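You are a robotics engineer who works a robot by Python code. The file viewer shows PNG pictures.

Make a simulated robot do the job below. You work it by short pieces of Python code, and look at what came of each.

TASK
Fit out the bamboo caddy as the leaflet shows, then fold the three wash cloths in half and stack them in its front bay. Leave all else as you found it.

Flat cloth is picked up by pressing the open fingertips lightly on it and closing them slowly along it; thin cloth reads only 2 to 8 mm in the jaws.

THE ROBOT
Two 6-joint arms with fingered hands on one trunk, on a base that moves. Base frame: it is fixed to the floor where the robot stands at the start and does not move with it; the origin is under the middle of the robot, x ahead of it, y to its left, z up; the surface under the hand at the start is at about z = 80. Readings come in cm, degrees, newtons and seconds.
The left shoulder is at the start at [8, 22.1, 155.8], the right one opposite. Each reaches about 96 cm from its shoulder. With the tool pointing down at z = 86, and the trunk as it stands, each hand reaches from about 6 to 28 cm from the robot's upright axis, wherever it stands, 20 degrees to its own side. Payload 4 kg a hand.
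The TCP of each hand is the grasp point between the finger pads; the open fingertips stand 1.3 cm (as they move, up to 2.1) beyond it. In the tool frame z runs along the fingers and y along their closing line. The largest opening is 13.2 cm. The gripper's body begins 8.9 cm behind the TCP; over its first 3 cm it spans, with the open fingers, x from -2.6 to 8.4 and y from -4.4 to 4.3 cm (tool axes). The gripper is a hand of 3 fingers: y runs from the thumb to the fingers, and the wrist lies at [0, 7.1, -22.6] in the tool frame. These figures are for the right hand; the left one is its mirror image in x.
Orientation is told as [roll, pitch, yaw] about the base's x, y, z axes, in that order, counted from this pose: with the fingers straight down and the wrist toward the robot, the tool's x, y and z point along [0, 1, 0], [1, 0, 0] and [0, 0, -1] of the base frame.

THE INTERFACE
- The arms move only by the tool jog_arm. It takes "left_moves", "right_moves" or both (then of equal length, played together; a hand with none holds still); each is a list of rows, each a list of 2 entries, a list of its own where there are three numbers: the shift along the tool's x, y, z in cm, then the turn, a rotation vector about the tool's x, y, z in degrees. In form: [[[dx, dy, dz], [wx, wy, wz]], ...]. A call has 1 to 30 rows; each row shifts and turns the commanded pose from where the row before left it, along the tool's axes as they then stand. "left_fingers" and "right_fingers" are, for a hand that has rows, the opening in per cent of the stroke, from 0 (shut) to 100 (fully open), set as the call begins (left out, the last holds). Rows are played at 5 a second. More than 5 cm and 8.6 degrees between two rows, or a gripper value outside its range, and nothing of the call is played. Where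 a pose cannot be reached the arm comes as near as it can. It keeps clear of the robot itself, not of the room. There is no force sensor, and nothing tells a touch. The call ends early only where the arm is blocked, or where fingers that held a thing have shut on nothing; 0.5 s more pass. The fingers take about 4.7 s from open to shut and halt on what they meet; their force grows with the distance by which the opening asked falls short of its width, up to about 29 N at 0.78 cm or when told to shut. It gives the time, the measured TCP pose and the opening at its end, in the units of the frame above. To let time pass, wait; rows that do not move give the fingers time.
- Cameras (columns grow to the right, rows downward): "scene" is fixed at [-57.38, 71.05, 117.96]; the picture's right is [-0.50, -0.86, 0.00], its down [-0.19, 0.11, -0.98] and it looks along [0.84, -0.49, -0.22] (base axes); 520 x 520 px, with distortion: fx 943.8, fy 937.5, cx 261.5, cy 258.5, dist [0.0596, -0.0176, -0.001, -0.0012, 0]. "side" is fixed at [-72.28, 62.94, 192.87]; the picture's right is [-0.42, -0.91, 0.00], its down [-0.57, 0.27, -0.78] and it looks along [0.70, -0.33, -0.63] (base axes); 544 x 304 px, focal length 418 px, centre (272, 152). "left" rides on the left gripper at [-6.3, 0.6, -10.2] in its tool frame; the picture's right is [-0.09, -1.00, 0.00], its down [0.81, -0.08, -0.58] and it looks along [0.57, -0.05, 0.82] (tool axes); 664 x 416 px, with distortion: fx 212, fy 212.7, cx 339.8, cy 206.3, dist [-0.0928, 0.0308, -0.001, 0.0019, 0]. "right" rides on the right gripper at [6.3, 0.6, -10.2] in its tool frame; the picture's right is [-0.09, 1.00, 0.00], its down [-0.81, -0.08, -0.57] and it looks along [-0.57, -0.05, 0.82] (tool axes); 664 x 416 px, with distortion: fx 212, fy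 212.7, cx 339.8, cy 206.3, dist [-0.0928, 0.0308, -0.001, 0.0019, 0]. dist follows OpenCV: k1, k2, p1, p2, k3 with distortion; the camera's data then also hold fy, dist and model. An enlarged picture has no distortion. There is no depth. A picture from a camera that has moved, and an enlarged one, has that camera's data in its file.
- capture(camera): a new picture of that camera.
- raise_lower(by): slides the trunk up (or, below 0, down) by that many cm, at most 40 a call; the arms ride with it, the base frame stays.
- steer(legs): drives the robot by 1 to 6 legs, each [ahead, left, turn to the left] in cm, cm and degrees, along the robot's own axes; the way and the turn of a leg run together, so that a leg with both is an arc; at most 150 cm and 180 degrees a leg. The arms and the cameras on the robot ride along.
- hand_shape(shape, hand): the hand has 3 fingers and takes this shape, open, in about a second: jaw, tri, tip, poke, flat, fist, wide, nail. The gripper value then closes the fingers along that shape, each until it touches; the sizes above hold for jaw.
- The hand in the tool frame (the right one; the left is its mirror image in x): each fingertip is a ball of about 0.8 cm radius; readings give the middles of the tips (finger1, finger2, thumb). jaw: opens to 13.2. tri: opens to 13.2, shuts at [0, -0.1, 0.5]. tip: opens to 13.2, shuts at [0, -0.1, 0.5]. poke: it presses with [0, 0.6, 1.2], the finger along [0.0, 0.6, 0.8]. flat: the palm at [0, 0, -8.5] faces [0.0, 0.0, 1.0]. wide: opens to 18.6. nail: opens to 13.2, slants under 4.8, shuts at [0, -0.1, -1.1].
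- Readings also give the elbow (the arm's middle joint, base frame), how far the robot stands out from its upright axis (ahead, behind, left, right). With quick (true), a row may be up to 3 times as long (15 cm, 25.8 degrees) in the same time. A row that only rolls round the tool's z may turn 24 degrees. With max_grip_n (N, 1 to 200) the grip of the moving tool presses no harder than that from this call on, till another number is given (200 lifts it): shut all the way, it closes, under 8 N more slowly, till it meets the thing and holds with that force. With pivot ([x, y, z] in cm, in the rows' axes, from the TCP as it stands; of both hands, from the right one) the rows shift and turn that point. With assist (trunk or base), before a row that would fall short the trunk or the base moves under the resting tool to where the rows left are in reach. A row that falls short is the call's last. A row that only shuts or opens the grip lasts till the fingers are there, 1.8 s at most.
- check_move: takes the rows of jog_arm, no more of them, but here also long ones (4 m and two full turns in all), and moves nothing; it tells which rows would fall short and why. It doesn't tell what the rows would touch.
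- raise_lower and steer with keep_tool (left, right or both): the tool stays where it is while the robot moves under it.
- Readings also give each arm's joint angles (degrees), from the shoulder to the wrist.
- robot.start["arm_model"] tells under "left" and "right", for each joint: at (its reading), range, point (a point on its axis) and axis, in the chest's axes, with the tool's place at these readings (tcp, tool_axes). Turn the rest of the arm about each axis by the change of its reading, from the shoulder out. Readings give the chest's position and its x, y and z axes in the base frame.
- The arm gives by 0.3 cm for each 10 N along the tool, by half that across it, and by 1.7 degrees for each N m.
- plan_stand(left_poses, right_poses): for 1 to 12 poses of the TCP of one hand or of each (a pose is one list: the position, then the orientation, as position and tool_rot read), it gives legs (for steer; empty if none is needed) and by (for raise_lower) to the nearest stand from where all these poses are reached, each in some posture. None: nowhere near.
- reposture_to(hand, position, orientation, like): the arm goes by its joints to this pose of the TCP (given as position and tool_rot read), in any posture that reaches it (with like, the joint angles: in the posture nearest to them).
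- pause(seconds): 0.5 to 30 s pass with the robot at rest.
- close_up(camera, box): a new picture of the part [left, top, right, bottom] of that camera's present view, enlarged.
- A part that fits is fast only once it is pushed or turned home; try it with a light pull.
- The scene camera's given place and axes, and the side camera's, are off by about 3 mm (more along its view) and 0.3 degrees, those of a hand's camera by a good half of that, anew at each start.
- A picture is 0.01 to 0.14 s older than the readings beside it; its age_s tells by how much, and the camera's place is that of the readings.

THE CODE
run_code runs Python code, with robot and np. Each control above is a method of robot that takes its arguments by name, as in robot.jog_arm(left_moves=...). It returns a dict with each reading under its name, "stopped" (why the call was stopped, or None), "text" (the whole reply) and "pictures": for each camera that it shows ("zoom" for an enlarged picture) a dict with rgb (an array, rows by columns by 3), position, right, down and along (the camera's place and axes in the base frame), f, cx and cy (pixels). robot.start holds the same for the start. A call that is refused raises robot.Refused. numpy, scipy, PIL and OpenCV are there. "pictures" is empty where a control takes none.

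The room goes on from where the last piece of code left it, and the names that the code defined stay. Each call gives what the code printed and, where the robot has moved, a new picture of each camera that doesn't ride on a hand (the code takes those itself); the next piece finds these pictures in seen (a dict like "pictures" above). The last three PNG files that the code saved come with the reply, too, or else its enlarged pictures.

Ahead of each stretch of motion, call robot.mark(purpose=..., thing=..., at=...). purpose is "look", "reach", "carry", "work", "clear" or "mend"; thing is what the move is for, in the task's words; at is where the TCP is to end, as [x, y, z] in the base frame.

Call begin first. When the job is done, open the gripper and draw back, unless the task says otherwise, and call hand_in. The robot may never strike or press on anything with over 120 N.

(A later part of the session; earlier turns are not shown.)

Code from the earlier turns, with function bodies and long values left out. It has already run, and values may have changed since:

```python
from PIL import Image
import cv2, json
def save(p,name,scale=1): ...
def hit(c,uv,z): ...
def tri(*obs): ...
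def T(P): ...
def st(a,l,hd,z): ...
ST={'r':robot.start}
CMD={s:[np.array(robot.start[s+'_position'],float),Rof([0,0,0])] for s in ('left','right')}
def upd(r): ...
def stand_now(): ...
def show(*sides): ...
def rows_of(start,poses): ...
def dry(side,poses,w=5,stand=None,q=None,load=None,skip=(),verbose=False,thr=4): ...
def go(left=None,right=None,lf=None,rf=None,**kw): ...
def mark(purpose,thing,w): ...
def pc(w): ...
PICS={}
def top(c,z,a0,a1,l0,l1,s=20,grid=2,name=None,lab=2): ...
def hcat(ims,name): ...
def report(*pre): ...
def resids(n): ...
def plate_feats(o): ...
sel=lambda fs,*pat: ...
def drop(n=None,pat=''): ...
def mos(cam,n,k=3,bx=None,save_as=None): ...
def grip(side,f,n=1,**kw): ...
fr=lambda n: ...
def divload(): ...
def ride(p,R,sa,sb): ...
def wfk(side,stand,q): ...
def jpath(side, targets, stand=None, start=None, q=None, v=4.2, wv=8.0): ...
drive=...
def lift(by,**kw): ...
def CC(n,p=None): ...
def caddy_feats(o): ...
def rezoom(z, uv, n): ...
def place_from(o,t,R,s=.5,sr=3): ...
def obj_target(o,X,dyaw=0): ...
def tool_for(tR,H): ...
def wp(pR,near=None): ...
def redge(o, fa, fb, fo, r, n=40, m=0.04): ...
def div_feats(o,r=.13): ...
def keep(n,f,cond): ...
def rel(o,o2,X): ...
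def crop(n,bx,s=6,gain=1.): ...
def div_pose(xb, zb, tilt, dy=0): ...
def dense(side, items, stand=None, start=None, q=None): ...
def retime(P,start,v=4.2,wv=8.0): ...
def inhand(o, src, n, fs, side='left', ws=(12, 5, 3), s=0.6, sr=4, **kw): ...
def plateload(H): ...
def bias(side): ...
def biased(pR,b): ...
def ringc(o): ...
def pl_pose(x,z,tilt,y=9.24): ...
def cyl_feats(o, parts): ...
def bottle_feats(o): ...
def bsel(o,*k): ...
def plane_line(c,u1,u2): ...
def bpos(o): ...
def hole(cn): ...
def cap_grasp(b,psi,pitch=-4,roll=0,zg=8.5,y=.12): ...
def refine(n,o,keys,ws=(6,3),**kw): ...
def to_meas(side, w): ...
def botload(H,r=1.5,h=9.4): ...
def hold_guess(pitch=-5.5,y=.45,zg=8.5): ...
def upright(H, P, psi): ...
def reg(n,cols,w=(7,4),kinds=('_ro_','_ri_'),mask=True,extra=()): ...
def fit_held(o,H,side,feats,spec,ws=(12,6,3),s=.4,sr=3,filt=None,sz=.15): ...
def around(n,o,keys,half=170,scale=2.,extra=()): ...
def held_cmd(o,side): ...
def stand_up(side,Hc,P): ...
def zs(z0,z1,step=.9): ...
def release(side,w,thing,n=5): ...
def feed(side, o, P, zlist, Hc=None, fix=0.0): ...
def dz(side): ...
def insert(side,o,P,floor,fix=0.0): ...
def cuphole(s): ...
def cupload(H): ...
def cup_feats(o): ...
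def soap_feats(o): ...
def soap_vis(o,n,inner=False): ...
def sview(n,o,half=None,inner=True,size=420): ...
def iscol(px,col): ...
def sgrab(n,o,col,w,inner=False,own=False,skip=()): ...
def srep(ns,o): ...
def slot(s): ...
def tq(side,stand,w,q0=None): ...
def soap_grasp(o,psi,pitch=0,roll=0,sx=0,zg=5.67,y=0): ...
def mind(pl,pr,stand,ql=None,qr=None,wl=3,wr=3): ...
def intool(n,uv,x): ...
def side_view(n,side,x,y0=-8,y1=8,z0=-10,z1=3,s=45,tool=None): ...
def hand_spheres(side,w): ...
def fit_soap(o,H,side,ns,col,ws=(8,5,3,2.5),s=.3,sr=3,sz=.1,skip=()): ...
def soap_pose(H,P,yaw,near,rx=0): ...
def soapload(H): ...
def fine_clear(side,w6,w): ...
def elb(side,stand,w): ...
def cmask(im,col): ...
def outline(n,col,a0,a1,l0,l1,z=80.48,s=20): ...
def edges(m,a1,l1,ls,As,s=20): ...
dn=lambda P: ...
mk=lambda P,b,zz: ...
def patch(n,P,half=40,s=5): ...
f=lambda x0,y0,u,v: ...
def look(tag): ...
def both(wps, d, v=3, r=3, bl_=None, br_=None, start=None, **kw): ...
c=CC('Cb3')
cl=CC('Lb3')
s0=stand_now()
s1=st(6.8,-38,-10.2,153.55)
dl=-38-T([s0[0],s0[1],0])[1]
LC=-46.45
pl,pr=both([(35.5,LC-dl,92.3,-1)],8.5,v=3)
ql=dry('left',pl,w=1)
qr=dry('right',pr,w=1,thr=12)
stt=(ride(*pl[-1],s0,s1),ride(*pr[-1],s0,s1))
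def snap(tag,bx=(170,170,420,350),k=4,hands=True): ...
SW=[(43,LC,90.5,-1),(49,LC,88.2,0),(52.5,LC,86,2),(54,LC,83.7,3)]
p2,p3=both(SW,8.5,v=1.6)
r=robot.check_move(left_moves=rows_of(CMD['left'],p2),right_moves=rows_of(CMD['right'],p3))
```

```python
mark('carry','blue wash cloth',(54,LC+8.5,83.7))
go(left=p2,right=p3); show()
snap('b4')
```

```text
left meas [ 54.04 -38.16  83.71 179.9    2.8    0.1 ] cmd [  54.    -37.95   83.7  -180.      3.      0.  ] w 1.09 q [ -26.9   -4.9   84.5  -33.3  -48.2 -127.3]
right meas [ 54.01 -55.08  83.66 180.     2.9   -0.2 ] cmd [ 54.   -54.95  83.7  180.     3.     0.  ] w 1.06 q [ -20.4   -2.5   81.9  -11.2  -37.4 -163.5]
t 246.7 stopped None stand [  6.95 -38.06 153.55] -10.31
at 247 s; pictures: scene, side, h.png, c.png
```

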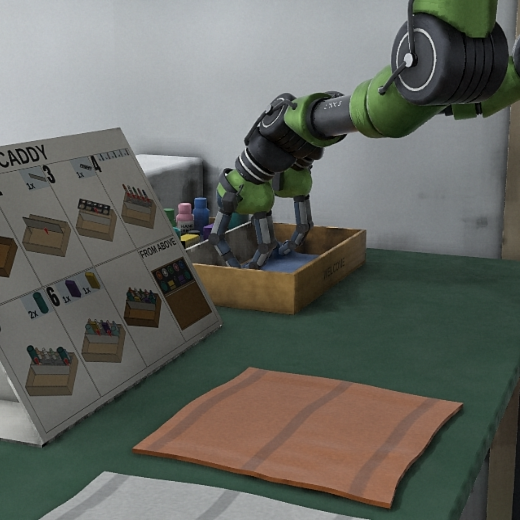

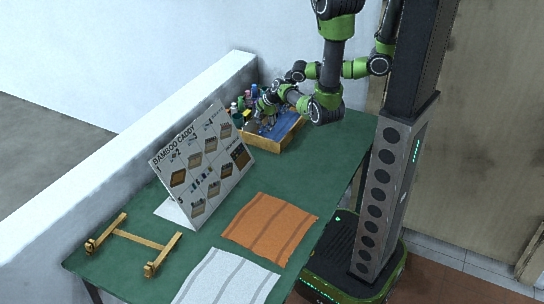

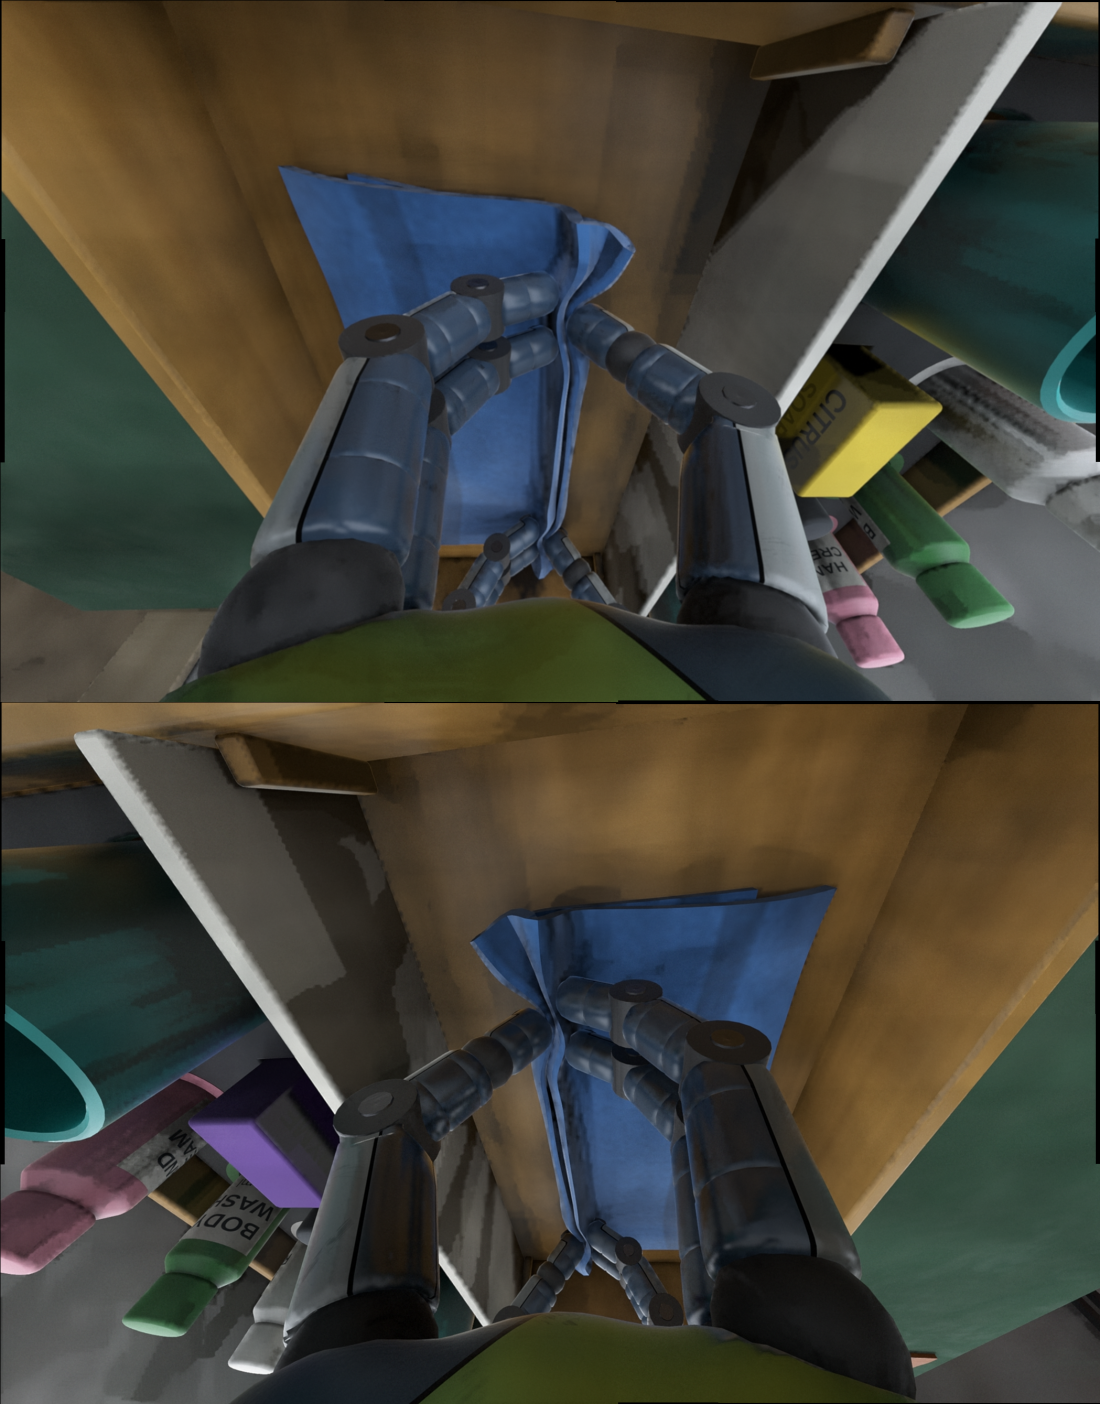

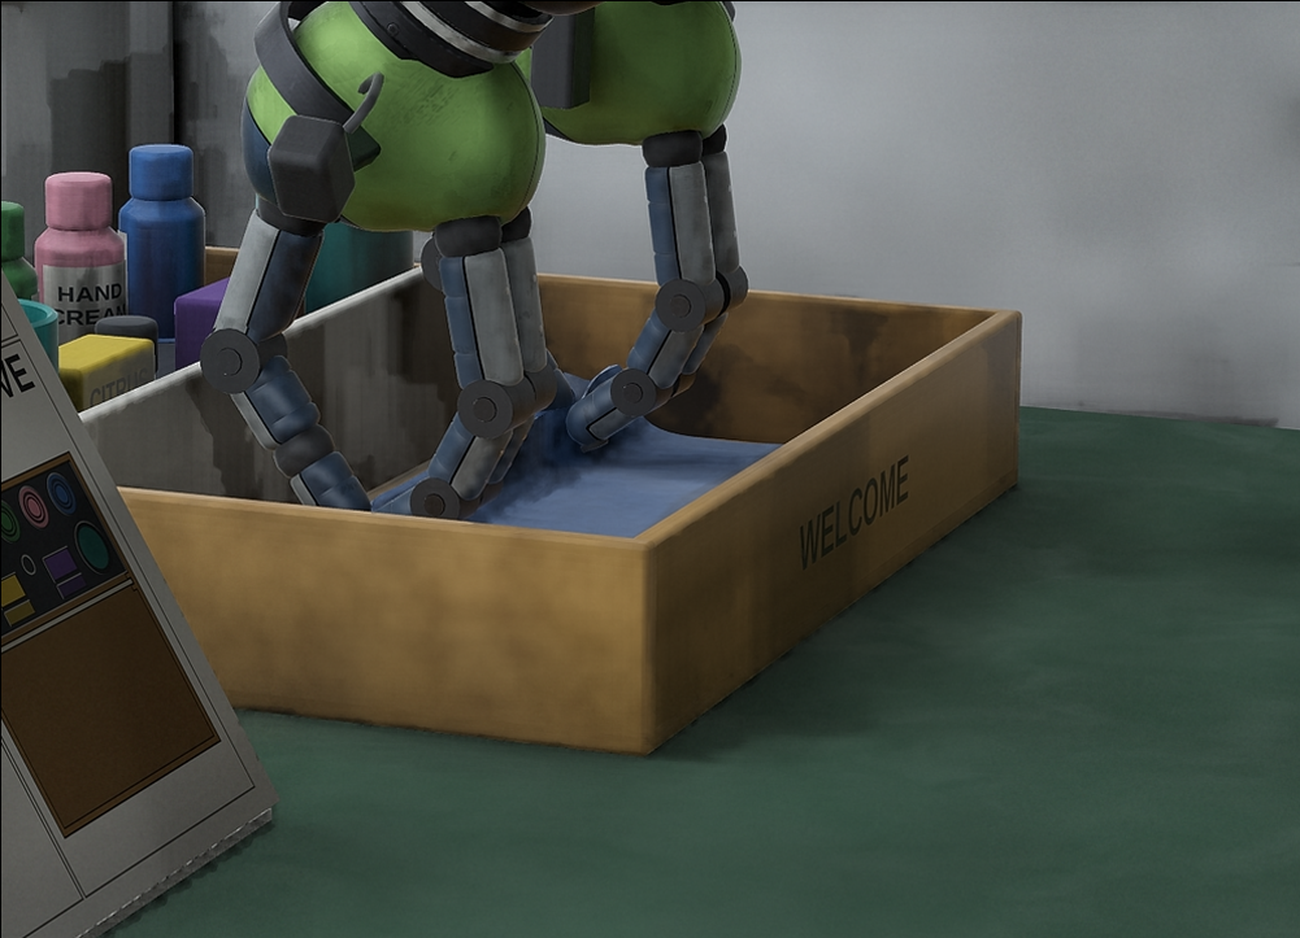

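```python
cl=CC('Lb4'); cr=CC('Rb4'); k=2098/1100
print('top corners',T(hit(cl,np.array([279,166])*k,81.65)),T(hit(cr,np.array([836,887-702])*k,81.65)))
print('low corners',T(hit(cl,np.array([349,174])*k,81.2)),T(hit(cr,np.array([757,889-702])*k,81.2)))
mark('clear','blue wash cloth',(54,LC+8.5,83.5))
a,b=both([(54,LC,83.4,4)],8.5)
go(left=a*5,right=b*5,lf=pc(2.7),rf=pc(2.7)); show()
snap('b5')
```

```text
top corners [ 44.77 -33.93  81.65] [ 45.03 -58.74  81.65]
low corners [ 46.63 -34.06  81.2 ] [ 47.28 -58.8   81.2 ]
left meas [ 54.02 -38.13  83.34 179.9    3.8    0.1 ] cmd [  54.    -37.95   83.4  -180.      4.      0.  ] w 2.72 q [ -27.3   -5.2   83.9  -35.1  -47.  -125.4]
right meas [  53.99  -55.04   83.39 -180.      4.     -0.1 ] cmd [ 54.   -54.95  83.4  180.     4.     0.  ] w 2.82 q [ -20.7   -2.9   81.6  -12.3  -35.7 -162.4]
t 248.4 stopped None stand [  6.95 -38.06 153.55] -10.31
at 248 s; pictures: scene, side, h.png, c.png
```

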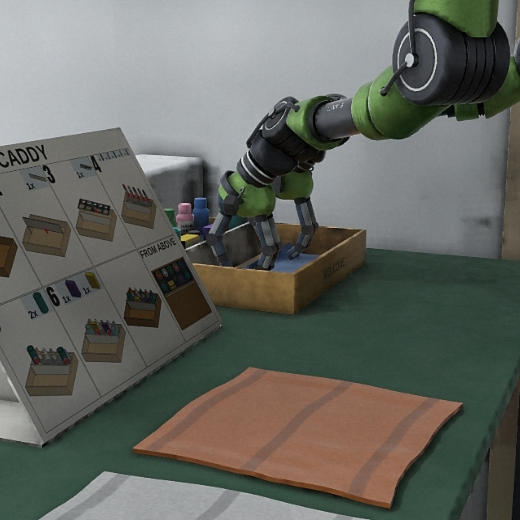

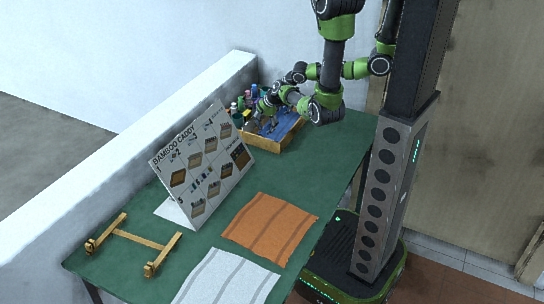

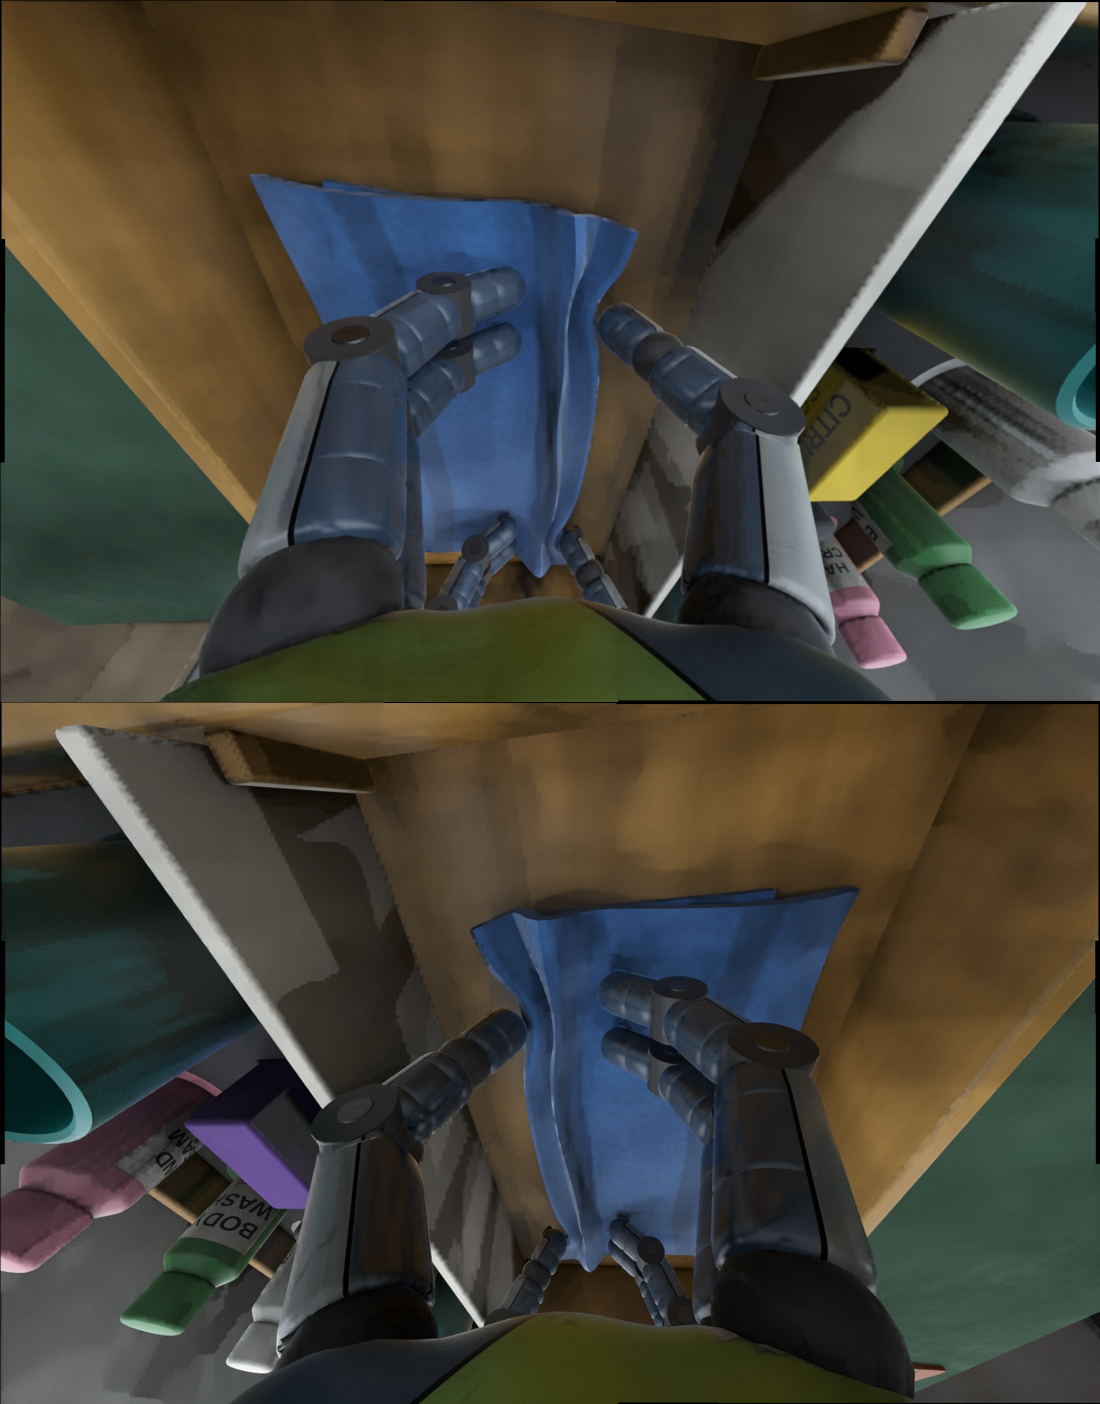

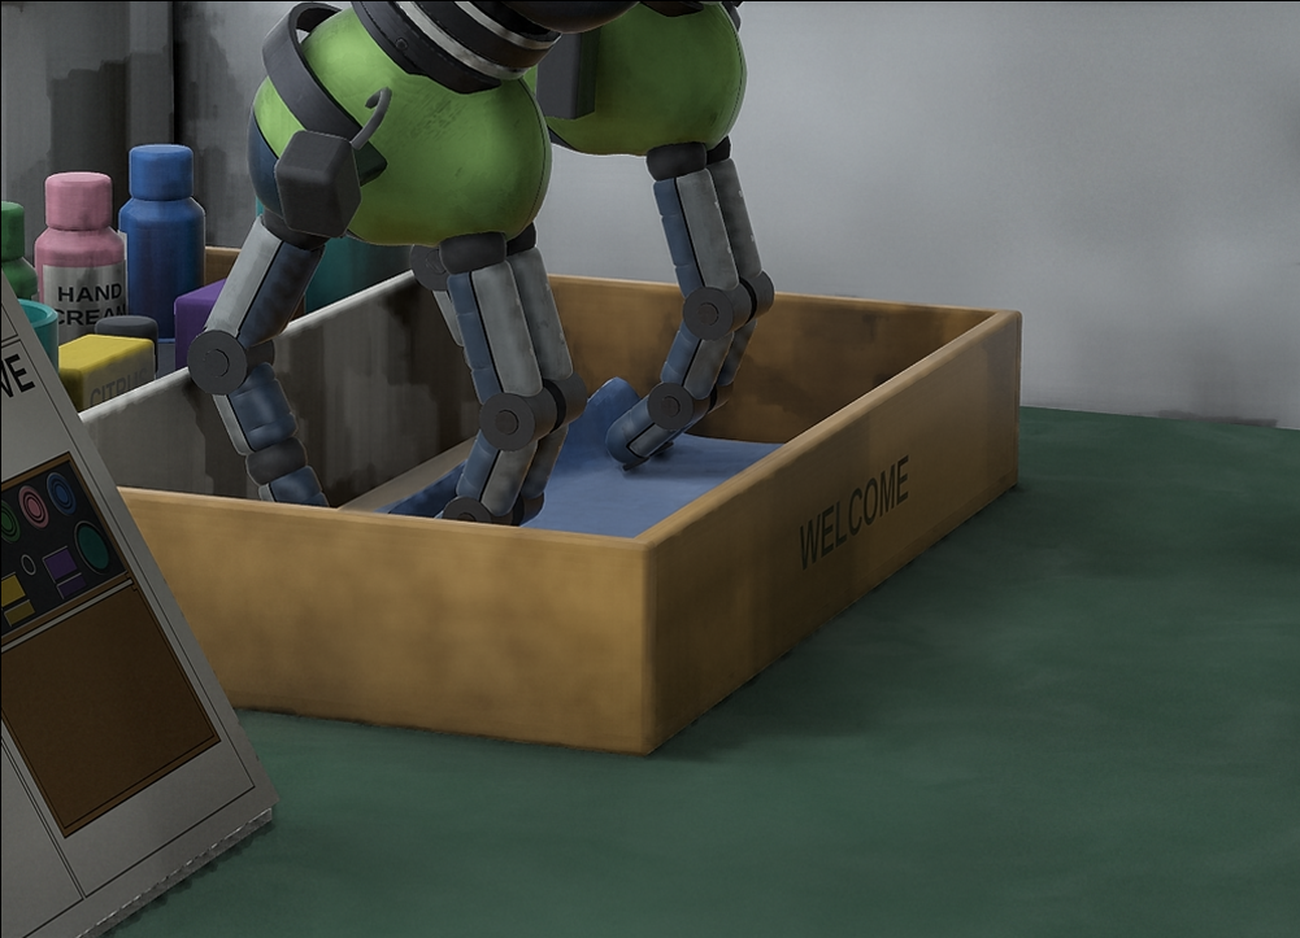

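```python
hcat([crop(n,(850,300,1350,1150),1.35,1.8) for n in ('Lb5','Rb5')],'h.png')
mos('side','Sb5',6,bx=(235,100,315,160)); mos('scene','Cb5z',6,bx=(240,220,330,285))
hcat([cv2.resize((PICS['Sb5']['rgb']*1.2).clip(0,255).astype('uint8'),None,fx=1.5,fy=1.5),cv2.resize((PICS['Cb5z']['rgb']*1.6).clip(0,255).astype('uint8'),None,fx=1.4,fy=1.4)],'h2.png')
```

```text
at 248 s; pictures: h.png, h2.png
```

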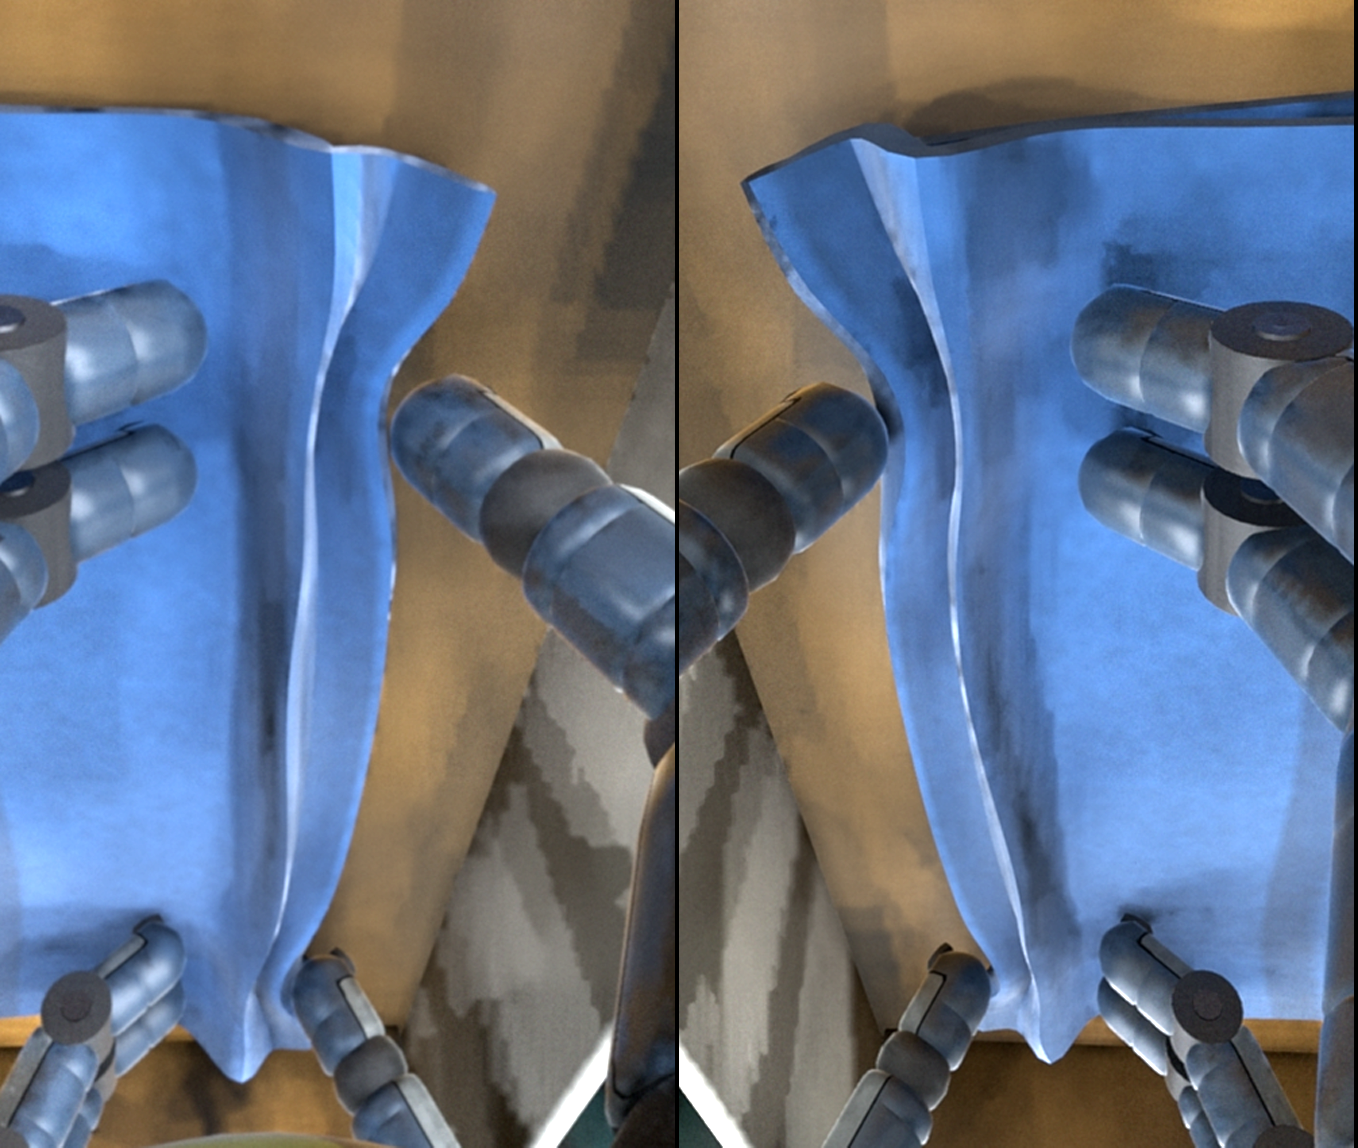

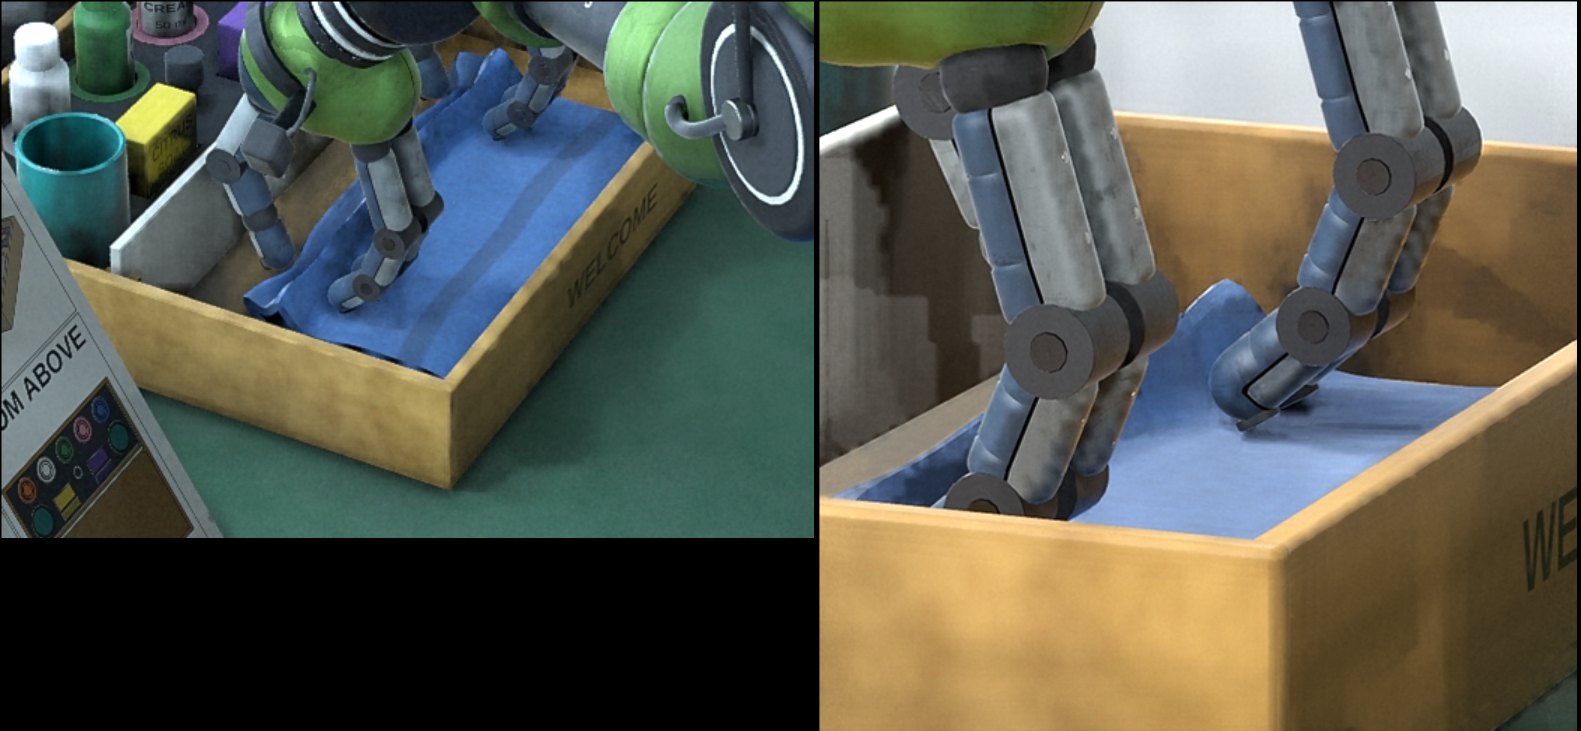

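```python
cl=CC('Lb5'); cr=CC('Rb5'); g=lambda u,v:np.array([850+u/1.35,300+v/1.35])
for nm,ul,ur in (('B left',(335,150),(369,1060)),('A left',(493,192),(296,1030)),('B right',(243,1080),(920-679,155)),('A right',(312,1048),(743-679,182))):
    P,e=tri((cl,g(*ul)),(cr,g(*ur))); print(nm,T(P),e)
def tipw(a,z,pitch,ty=2.12,tz=.5):
    # TCP (a,z) that puts the two fingertips' middle at (a,z); fingers are on the robot's side
    t=np.radians(pitch); return a+ty*np.cos(t)-tz*np.sin(t), z+ty*np.sin(t)+tz*np.cos(t)
ST_=[(51.9,82.9,12),(53.4,83.0,23),(54.5,83.45,27),(54.6,86.5,24)]
SW=[(tipw(a,z,p)[0],LC,tipw(a,z,p)[1],p) for a,z,p in ST_]; print(np.round(SW,2))
p2,p3=both(SW,8.5,v=.8,wv=4,r=.5); print(len(p2),len(p3))
dry('left',p2,w=2.75); dry('right',p3,w=2.75); print(mind(p2,p3,stand_now()))
print([fine_clear('left',wp(p,-180),2.75).get('div') for p in p2])
r=robot.check_move(left_moves=rows_of(CMD['left'],p2),right_moves=rows_of(CMD['right'],p3)); print(r['text'][:600])
```

```text
B left [ 54.19 -34.18  83.14] [0.06 0.06]
A left [ 56.3  -34.66  82.62] [0.03 0.03]
B right [ 54.32 -59.04  83.59] [0.01 0.01]
A right [ 56.46 -58.77  83.02] [0.19 0.19]
[[ 53.87 -46.45  83.83  12.  ]
 [ 55.16 -46.45  84.29  23.  ]
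 [ 56.16 -46.45  84.86  27.  ]
 [ 56.33 -46.45  87.82  24.  ]]
12 12
left n 12 ikerr 0.00 margin (48.2, 5, 0) maxdq 7 qend [ -32.  -11.   89.  -64.  -43. -102.] {'table': (2.0, 0, 21), 'divider': (0.5, 7, 17), 'plate': (2.3, 6, 23), 'cupL': (3.0, 11, 14)}
right n 12 ikerr 0.00 margin (10.8, 5, 0) maxdq 13 qend [ -22.   -9.   88.  -36.  -19. -140.] {'table': (2.0, 0, 21), 'divider': (0.5, 7, 17), 'plate': (2.3, 6, 23), 'cupR': (2.9, 10, 14)}
[6.0, 6.0, 6.0, 6.0, 6.0, 6.0, 6.0, 6.0, 6.0, 6.0, 6.0, 6.0]
[0.62, 0.99, 1.39, 1.47, 1.36, 1.13, 0.67, 0.53, 0.57, 0.62, 0.72, 0.83]
every row is in reach
left fingertips at the last pose, as now bent (base frame): [[65.8, 3.9, 86.4], [67.2, 2.0, 86.4], [69.7, 5.4, 88.3]]
right fingertips at the last pose, as now bent (base frame): [[77.5, -11.4, 86.5], [76.0, -9.5, 86.4], [79.9, -8.0, 88.4]]
at 248 s; pictures: scene, side
```

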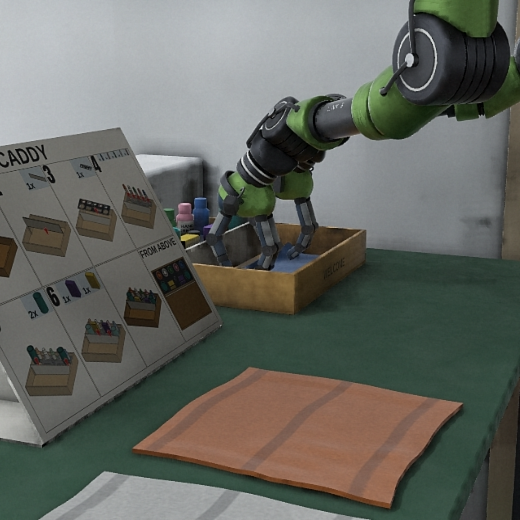

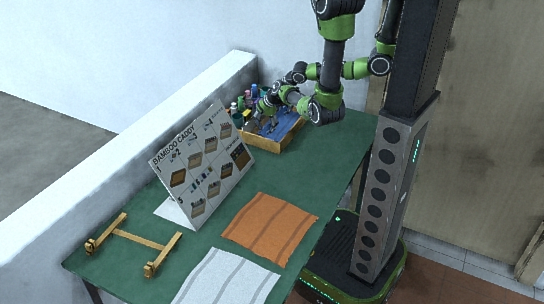

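```python
ST_=[(51.9,82.8,12),(53.4,82.82,23),(54.55,83.15,28),(54.5,87.5,22)]
SW=[(tipw(a,z,p)[0],LC,tipw(a,z,p)[1],p) for a,z,p in ST_]
p2,p3=both(SW,8.5,v=.9,wv=4,r=.4); cc=[fine_clear('left',wp(p,-180),2.8).get('div',2) for p in p2]; print(len(p2),len(p3),min(cc))
if min(cc)>.3:
    mark('work','blue wash cloth',(SW[-1][0],LC+8.5,SW[-1][2]))
    go(left=p2,right=p3); show()
    snap('b6')
    hcat([crop(n,(500,200,1600,1150),.65,1.6) for n in ('Lb6','Rb6')],'h2.png')
```

```text
13 13 0.51
left meas [  56.32  -38.11   88.73 -180.     21.8    -0.1 ] cmd [  56.28  -37.95   88.76 -180.     22.      0.  ] w 2.72 q [ -32.2  -10.5   91.9  -58.3  -44.5 -107.6]
right meas [  56.27  -55.     88.69 -180.     22.      0.1 ] cmd [ 56.28 -54.95  88.76 180.    22.     0.  ] w 2.82 q [ -22.2   -9.7   90.9  -28.9  -22.3 -147.4]
t 251.8 stopped None stand [  6.9  -38.06 153.55] -10.31
at 252 s; pictures: scene, side, h.png, c.png, h2.png
```

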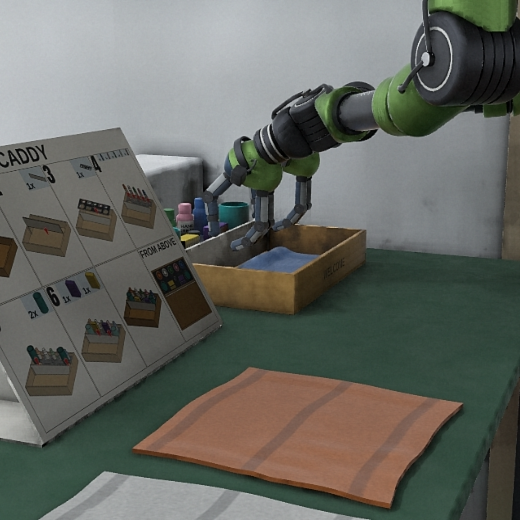

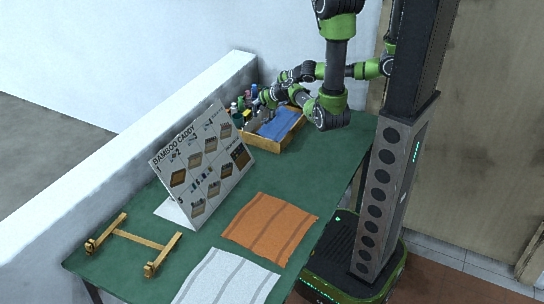

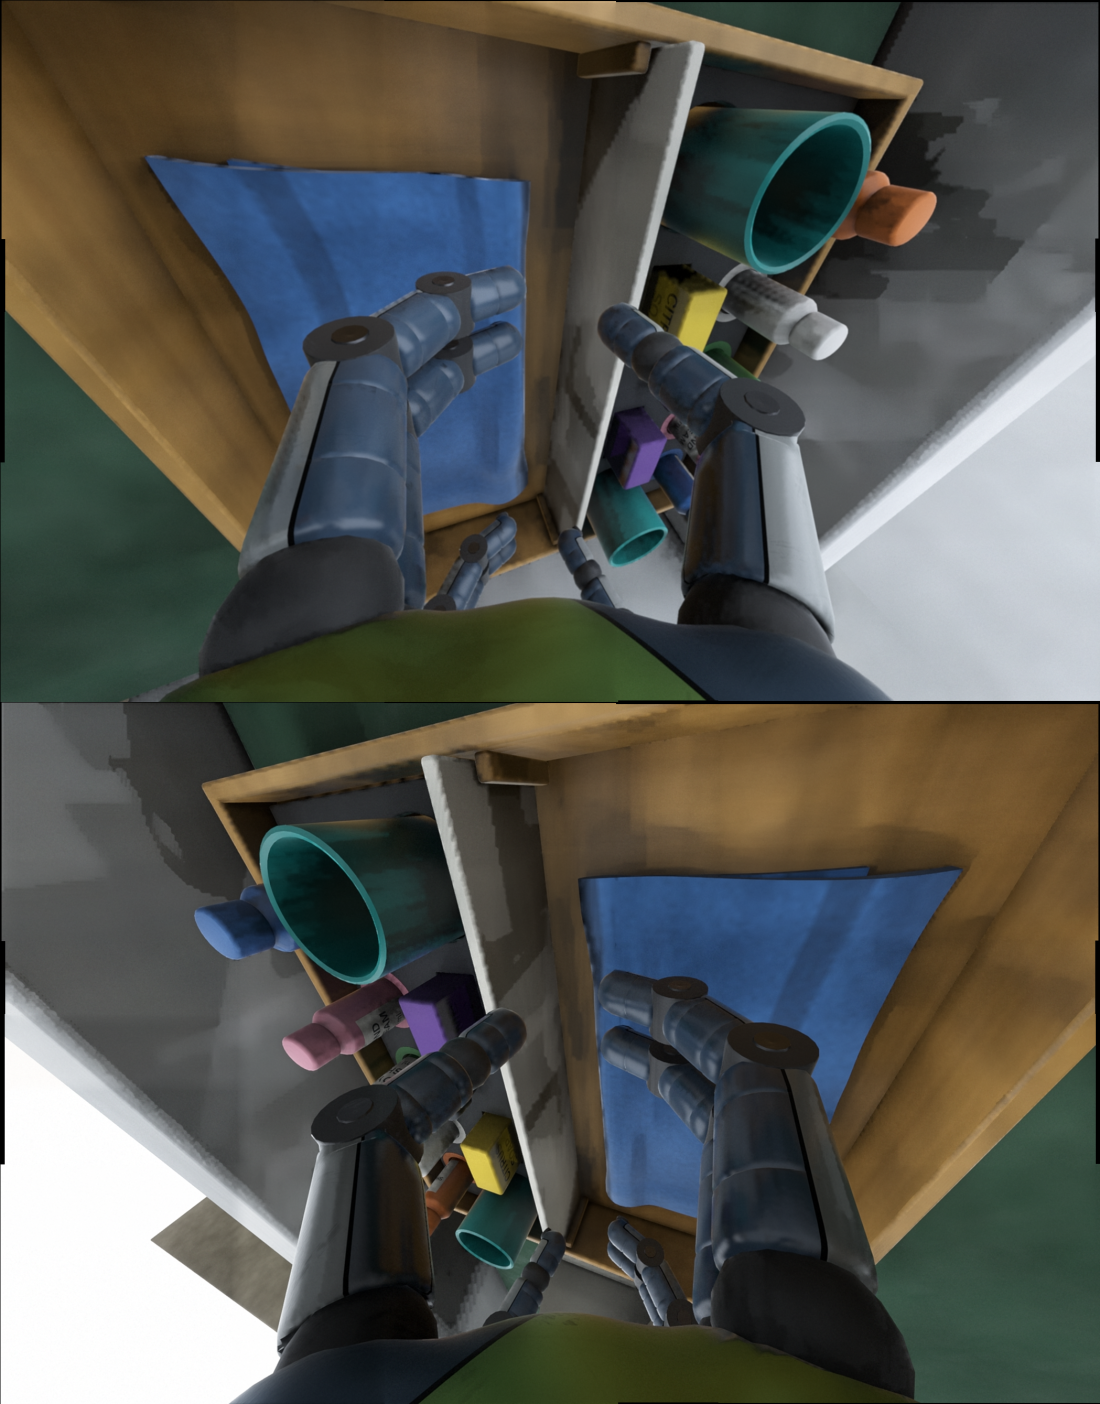

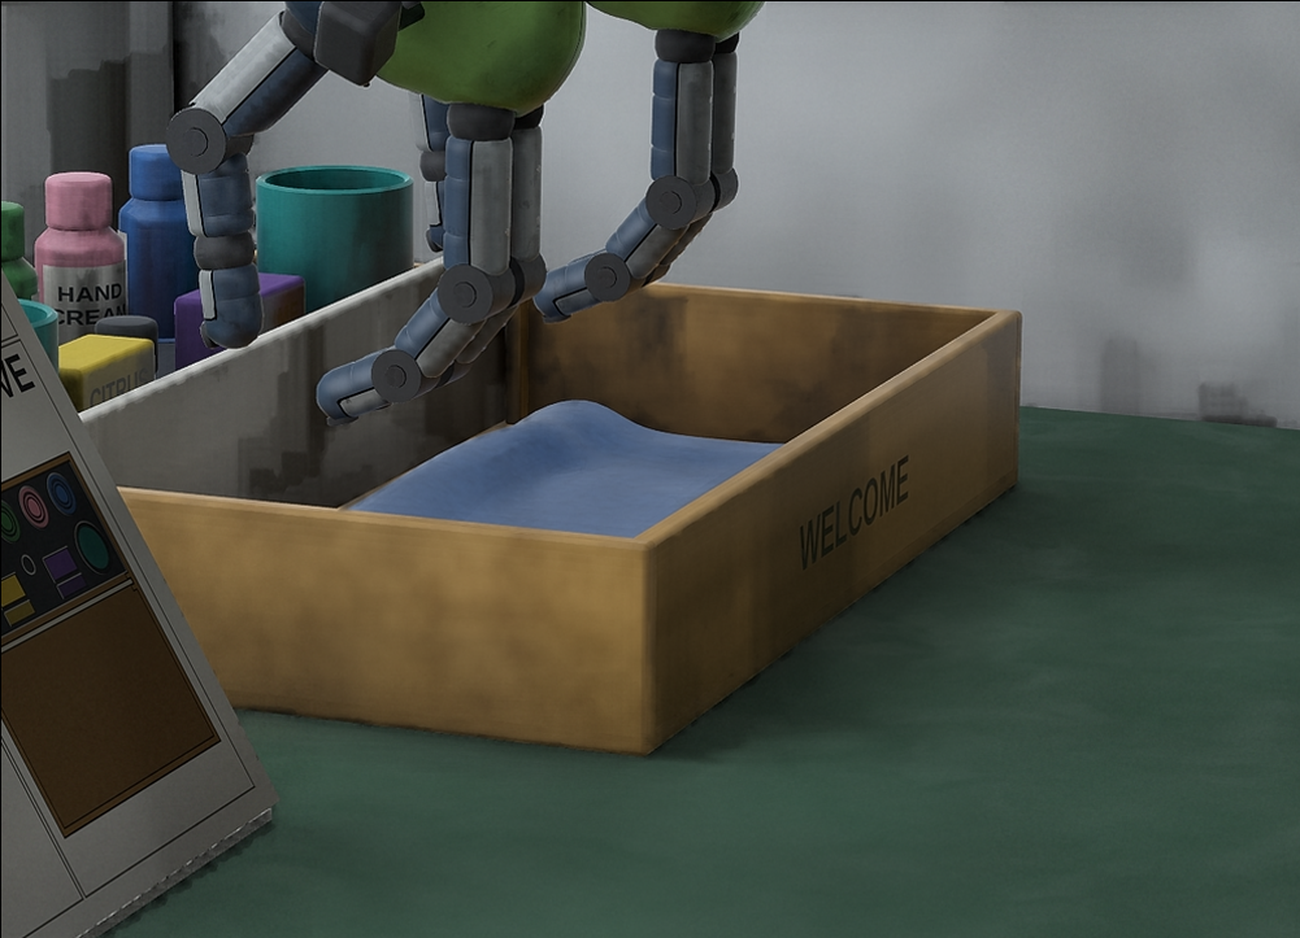

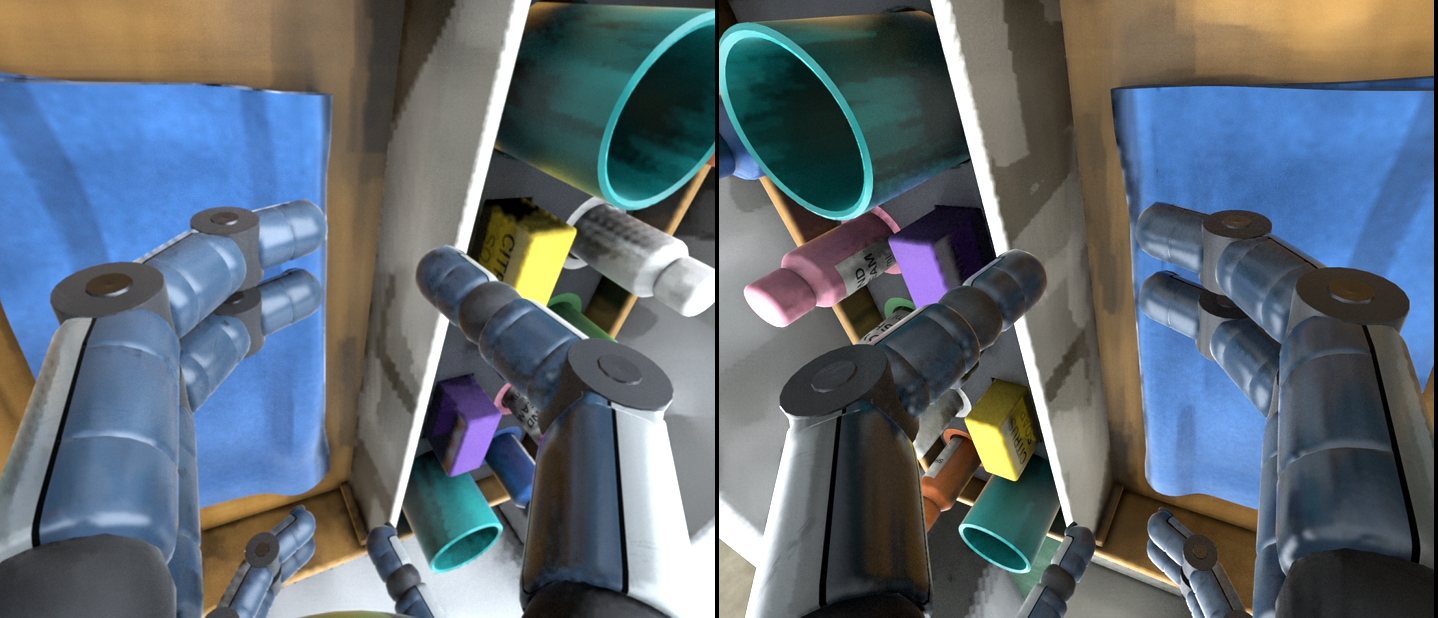

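```python
mos('side','Sb6',6,bx=(235,100,315,160))
hcat([top(CC('Lb6'),81.55,40,62,-50,-28,s=28),top(CC('Rb6'),81.55,40,62,-65,-43,s=28)],'h.png')
save({'rgb':(PICS['Sb6']['rgb']*1.2).clip(0,255)},'s.png',2.2)
cl=CC('Lb6'); cr=CC('Rb6'); k=2098/1100
print('top corners',T(hit(cl,np.array([145,156])*k,81.65)),T(hit(cr,np.array([963,869-702])*k,81.65)))
print('low corners',T(hit(cl,np.array([228,159])*k,81.2)),T(hit(cr,np.array([869,867-702])*k,81.2)))
for n in ('S6',):
    m,im=outline(n,'orange',11,42,-6,24); print(n); edges(m,42,24,[21,20,17,13,8.5,4,0,-2,-3.5],[16,27,38])
```

```text
top corners [ 44.17 -34.1   81.65] [ 44.59 -58.67  81.65]
low corners [ 46.12 -34.14  81.2 ] [ 46.99 -58.77  81.2 ]
S6
  l 21.0: a 14.75..26.85 mid 20.80
  l 20.0: a 14.85..39.80 mid 27.32
  l 17.0: a 15.15..39.75 mid 27.45
  l 13.0: a 14.95..39.80 mid 27.38
  l 8.5: a 14.55..39.95 mid 27.25
  l 4.0: a 14.40..39.40 mid 26.90
  l 0.0: a 13.85..38.70 mid 26.27
  l -2.0: a 13.50..38.55 mid 26.02
  l -3.5: a 20.15..38.55 mid 29.35
  a 16.0: l -3.05..21.85
  a 27.0: l -4.55..20.95
  a 38.0: l -4.60..20.30
at 252 s; pictures: h.png, s.png
```

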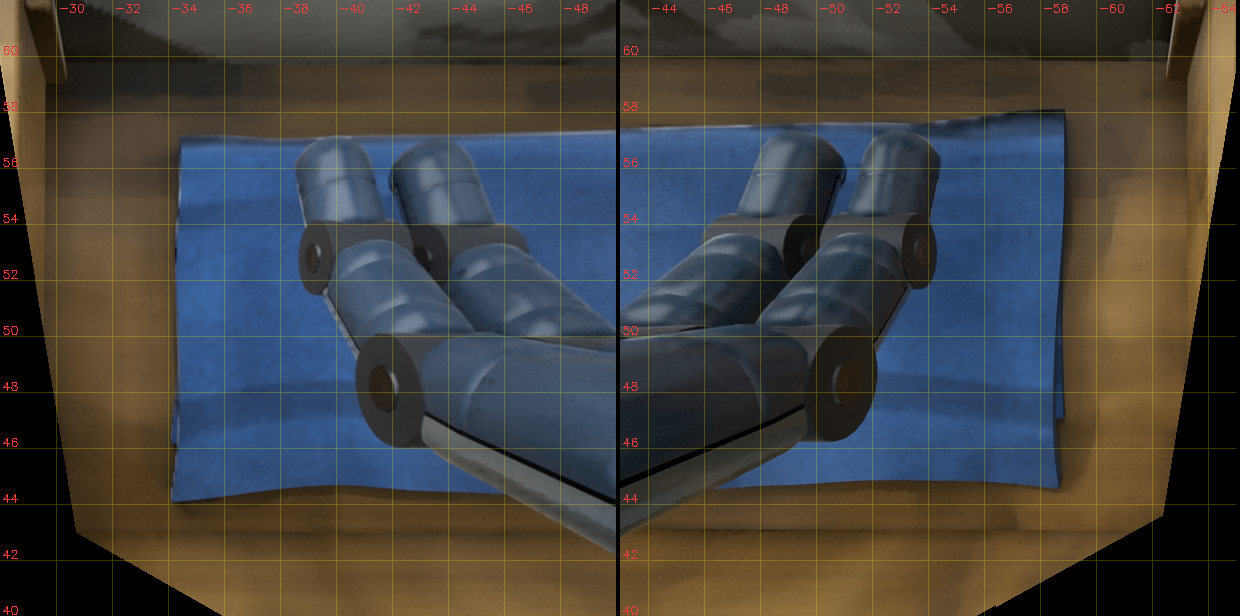

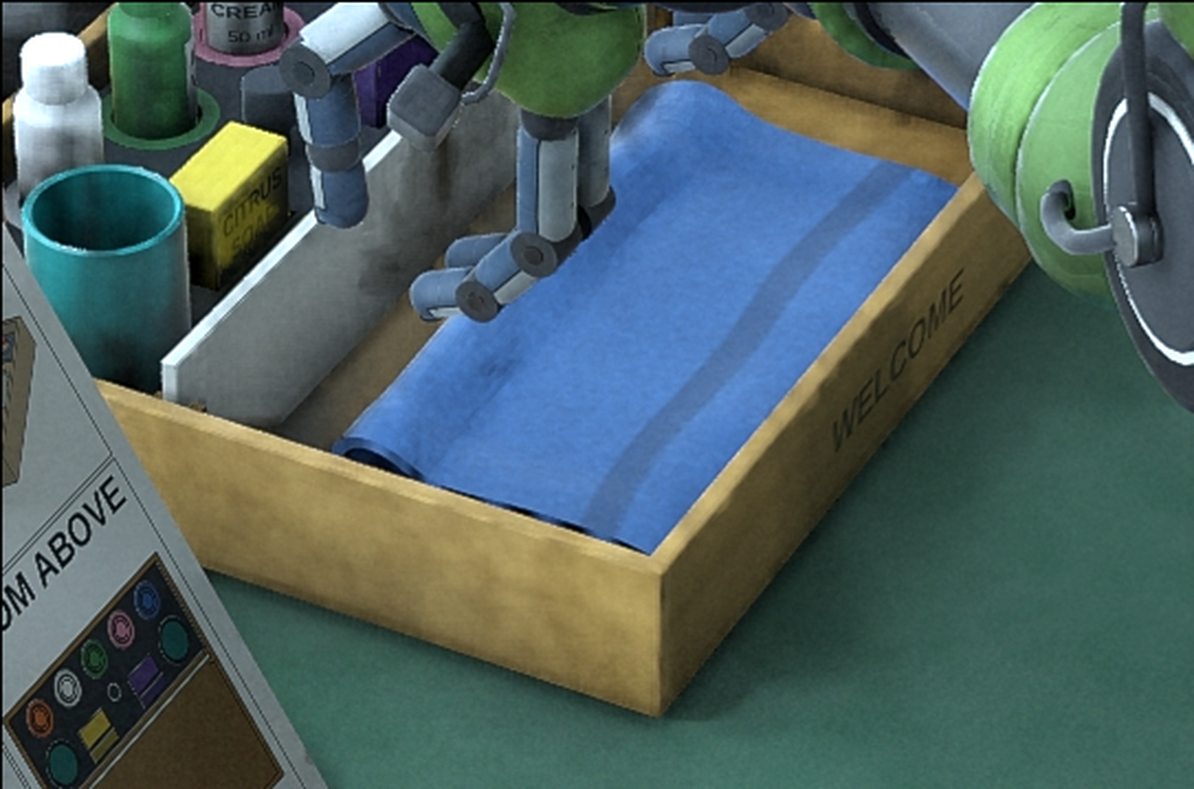

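```python
p2,p3=both([(51,LC,85.3,2),(50.5,LC,83.6,-1),(50.5,LC,82.82,-1)],8.5,v=1.6,wv=6,r=1)
dry('left',p2,w=2.75); dry('right',p3,w=2.75)
mark('work','blue wash cloth',(52.5,LC+8.5,82.9))
d0=(dz('left'),dz('right'))
go(left=p2,right=p3); show(); print('load',round(dz('left')-d0[0],2),round(dz('right')-d0[1],2))
snap('b7')
```

```text
left n 8 ikerr 0.00 margin (44.0, 5, 6) maxdq 6 qend [ -29.   -7.   86.  -30.  -51. -127.] {'table': (1.5, 7, 23), 'cadF': (2.6, 7, 6), 'divider': (1.5, 0, 23), 'cupL': (3.4, 0, 17)}
right n 8 ikerr 0.00 margin (8.4, 5, 6) maxdq 4 qend [ -21.   -5.   83.  -11.  -41. -163.] {'table': (1.5, 7, 23), 'cadF': (2.6, 7, 6), 'divider': (1.5, 0, 23), 'cupR': (3.3, 0, 17)}
left meas [  50.58  -38.11   82.91 -179.9    -0.8    -0.2 ] cmd [  50.5   -37.95   82.82 -180.     -1.      0.  ] w 2.72 q [ -29.2   -7.    86.   -31.3  -51.3 -126.6]
right meas [ 50.5  -54.99  82.91 179.9   -0.8   -0.3 ] cmd [ 50.5  -54.95  82.82 180.    -1.     0.  ] w 2.75 q [ -21.1   -5.4   84.4  -10.3  -40.7 -163.5]
t 253.9 stopped None stand [  6.87 -38.04 153.56] -10.31
load 0.12 0.16
at 254 s; pictures: scene, side, h.png, c.png
```

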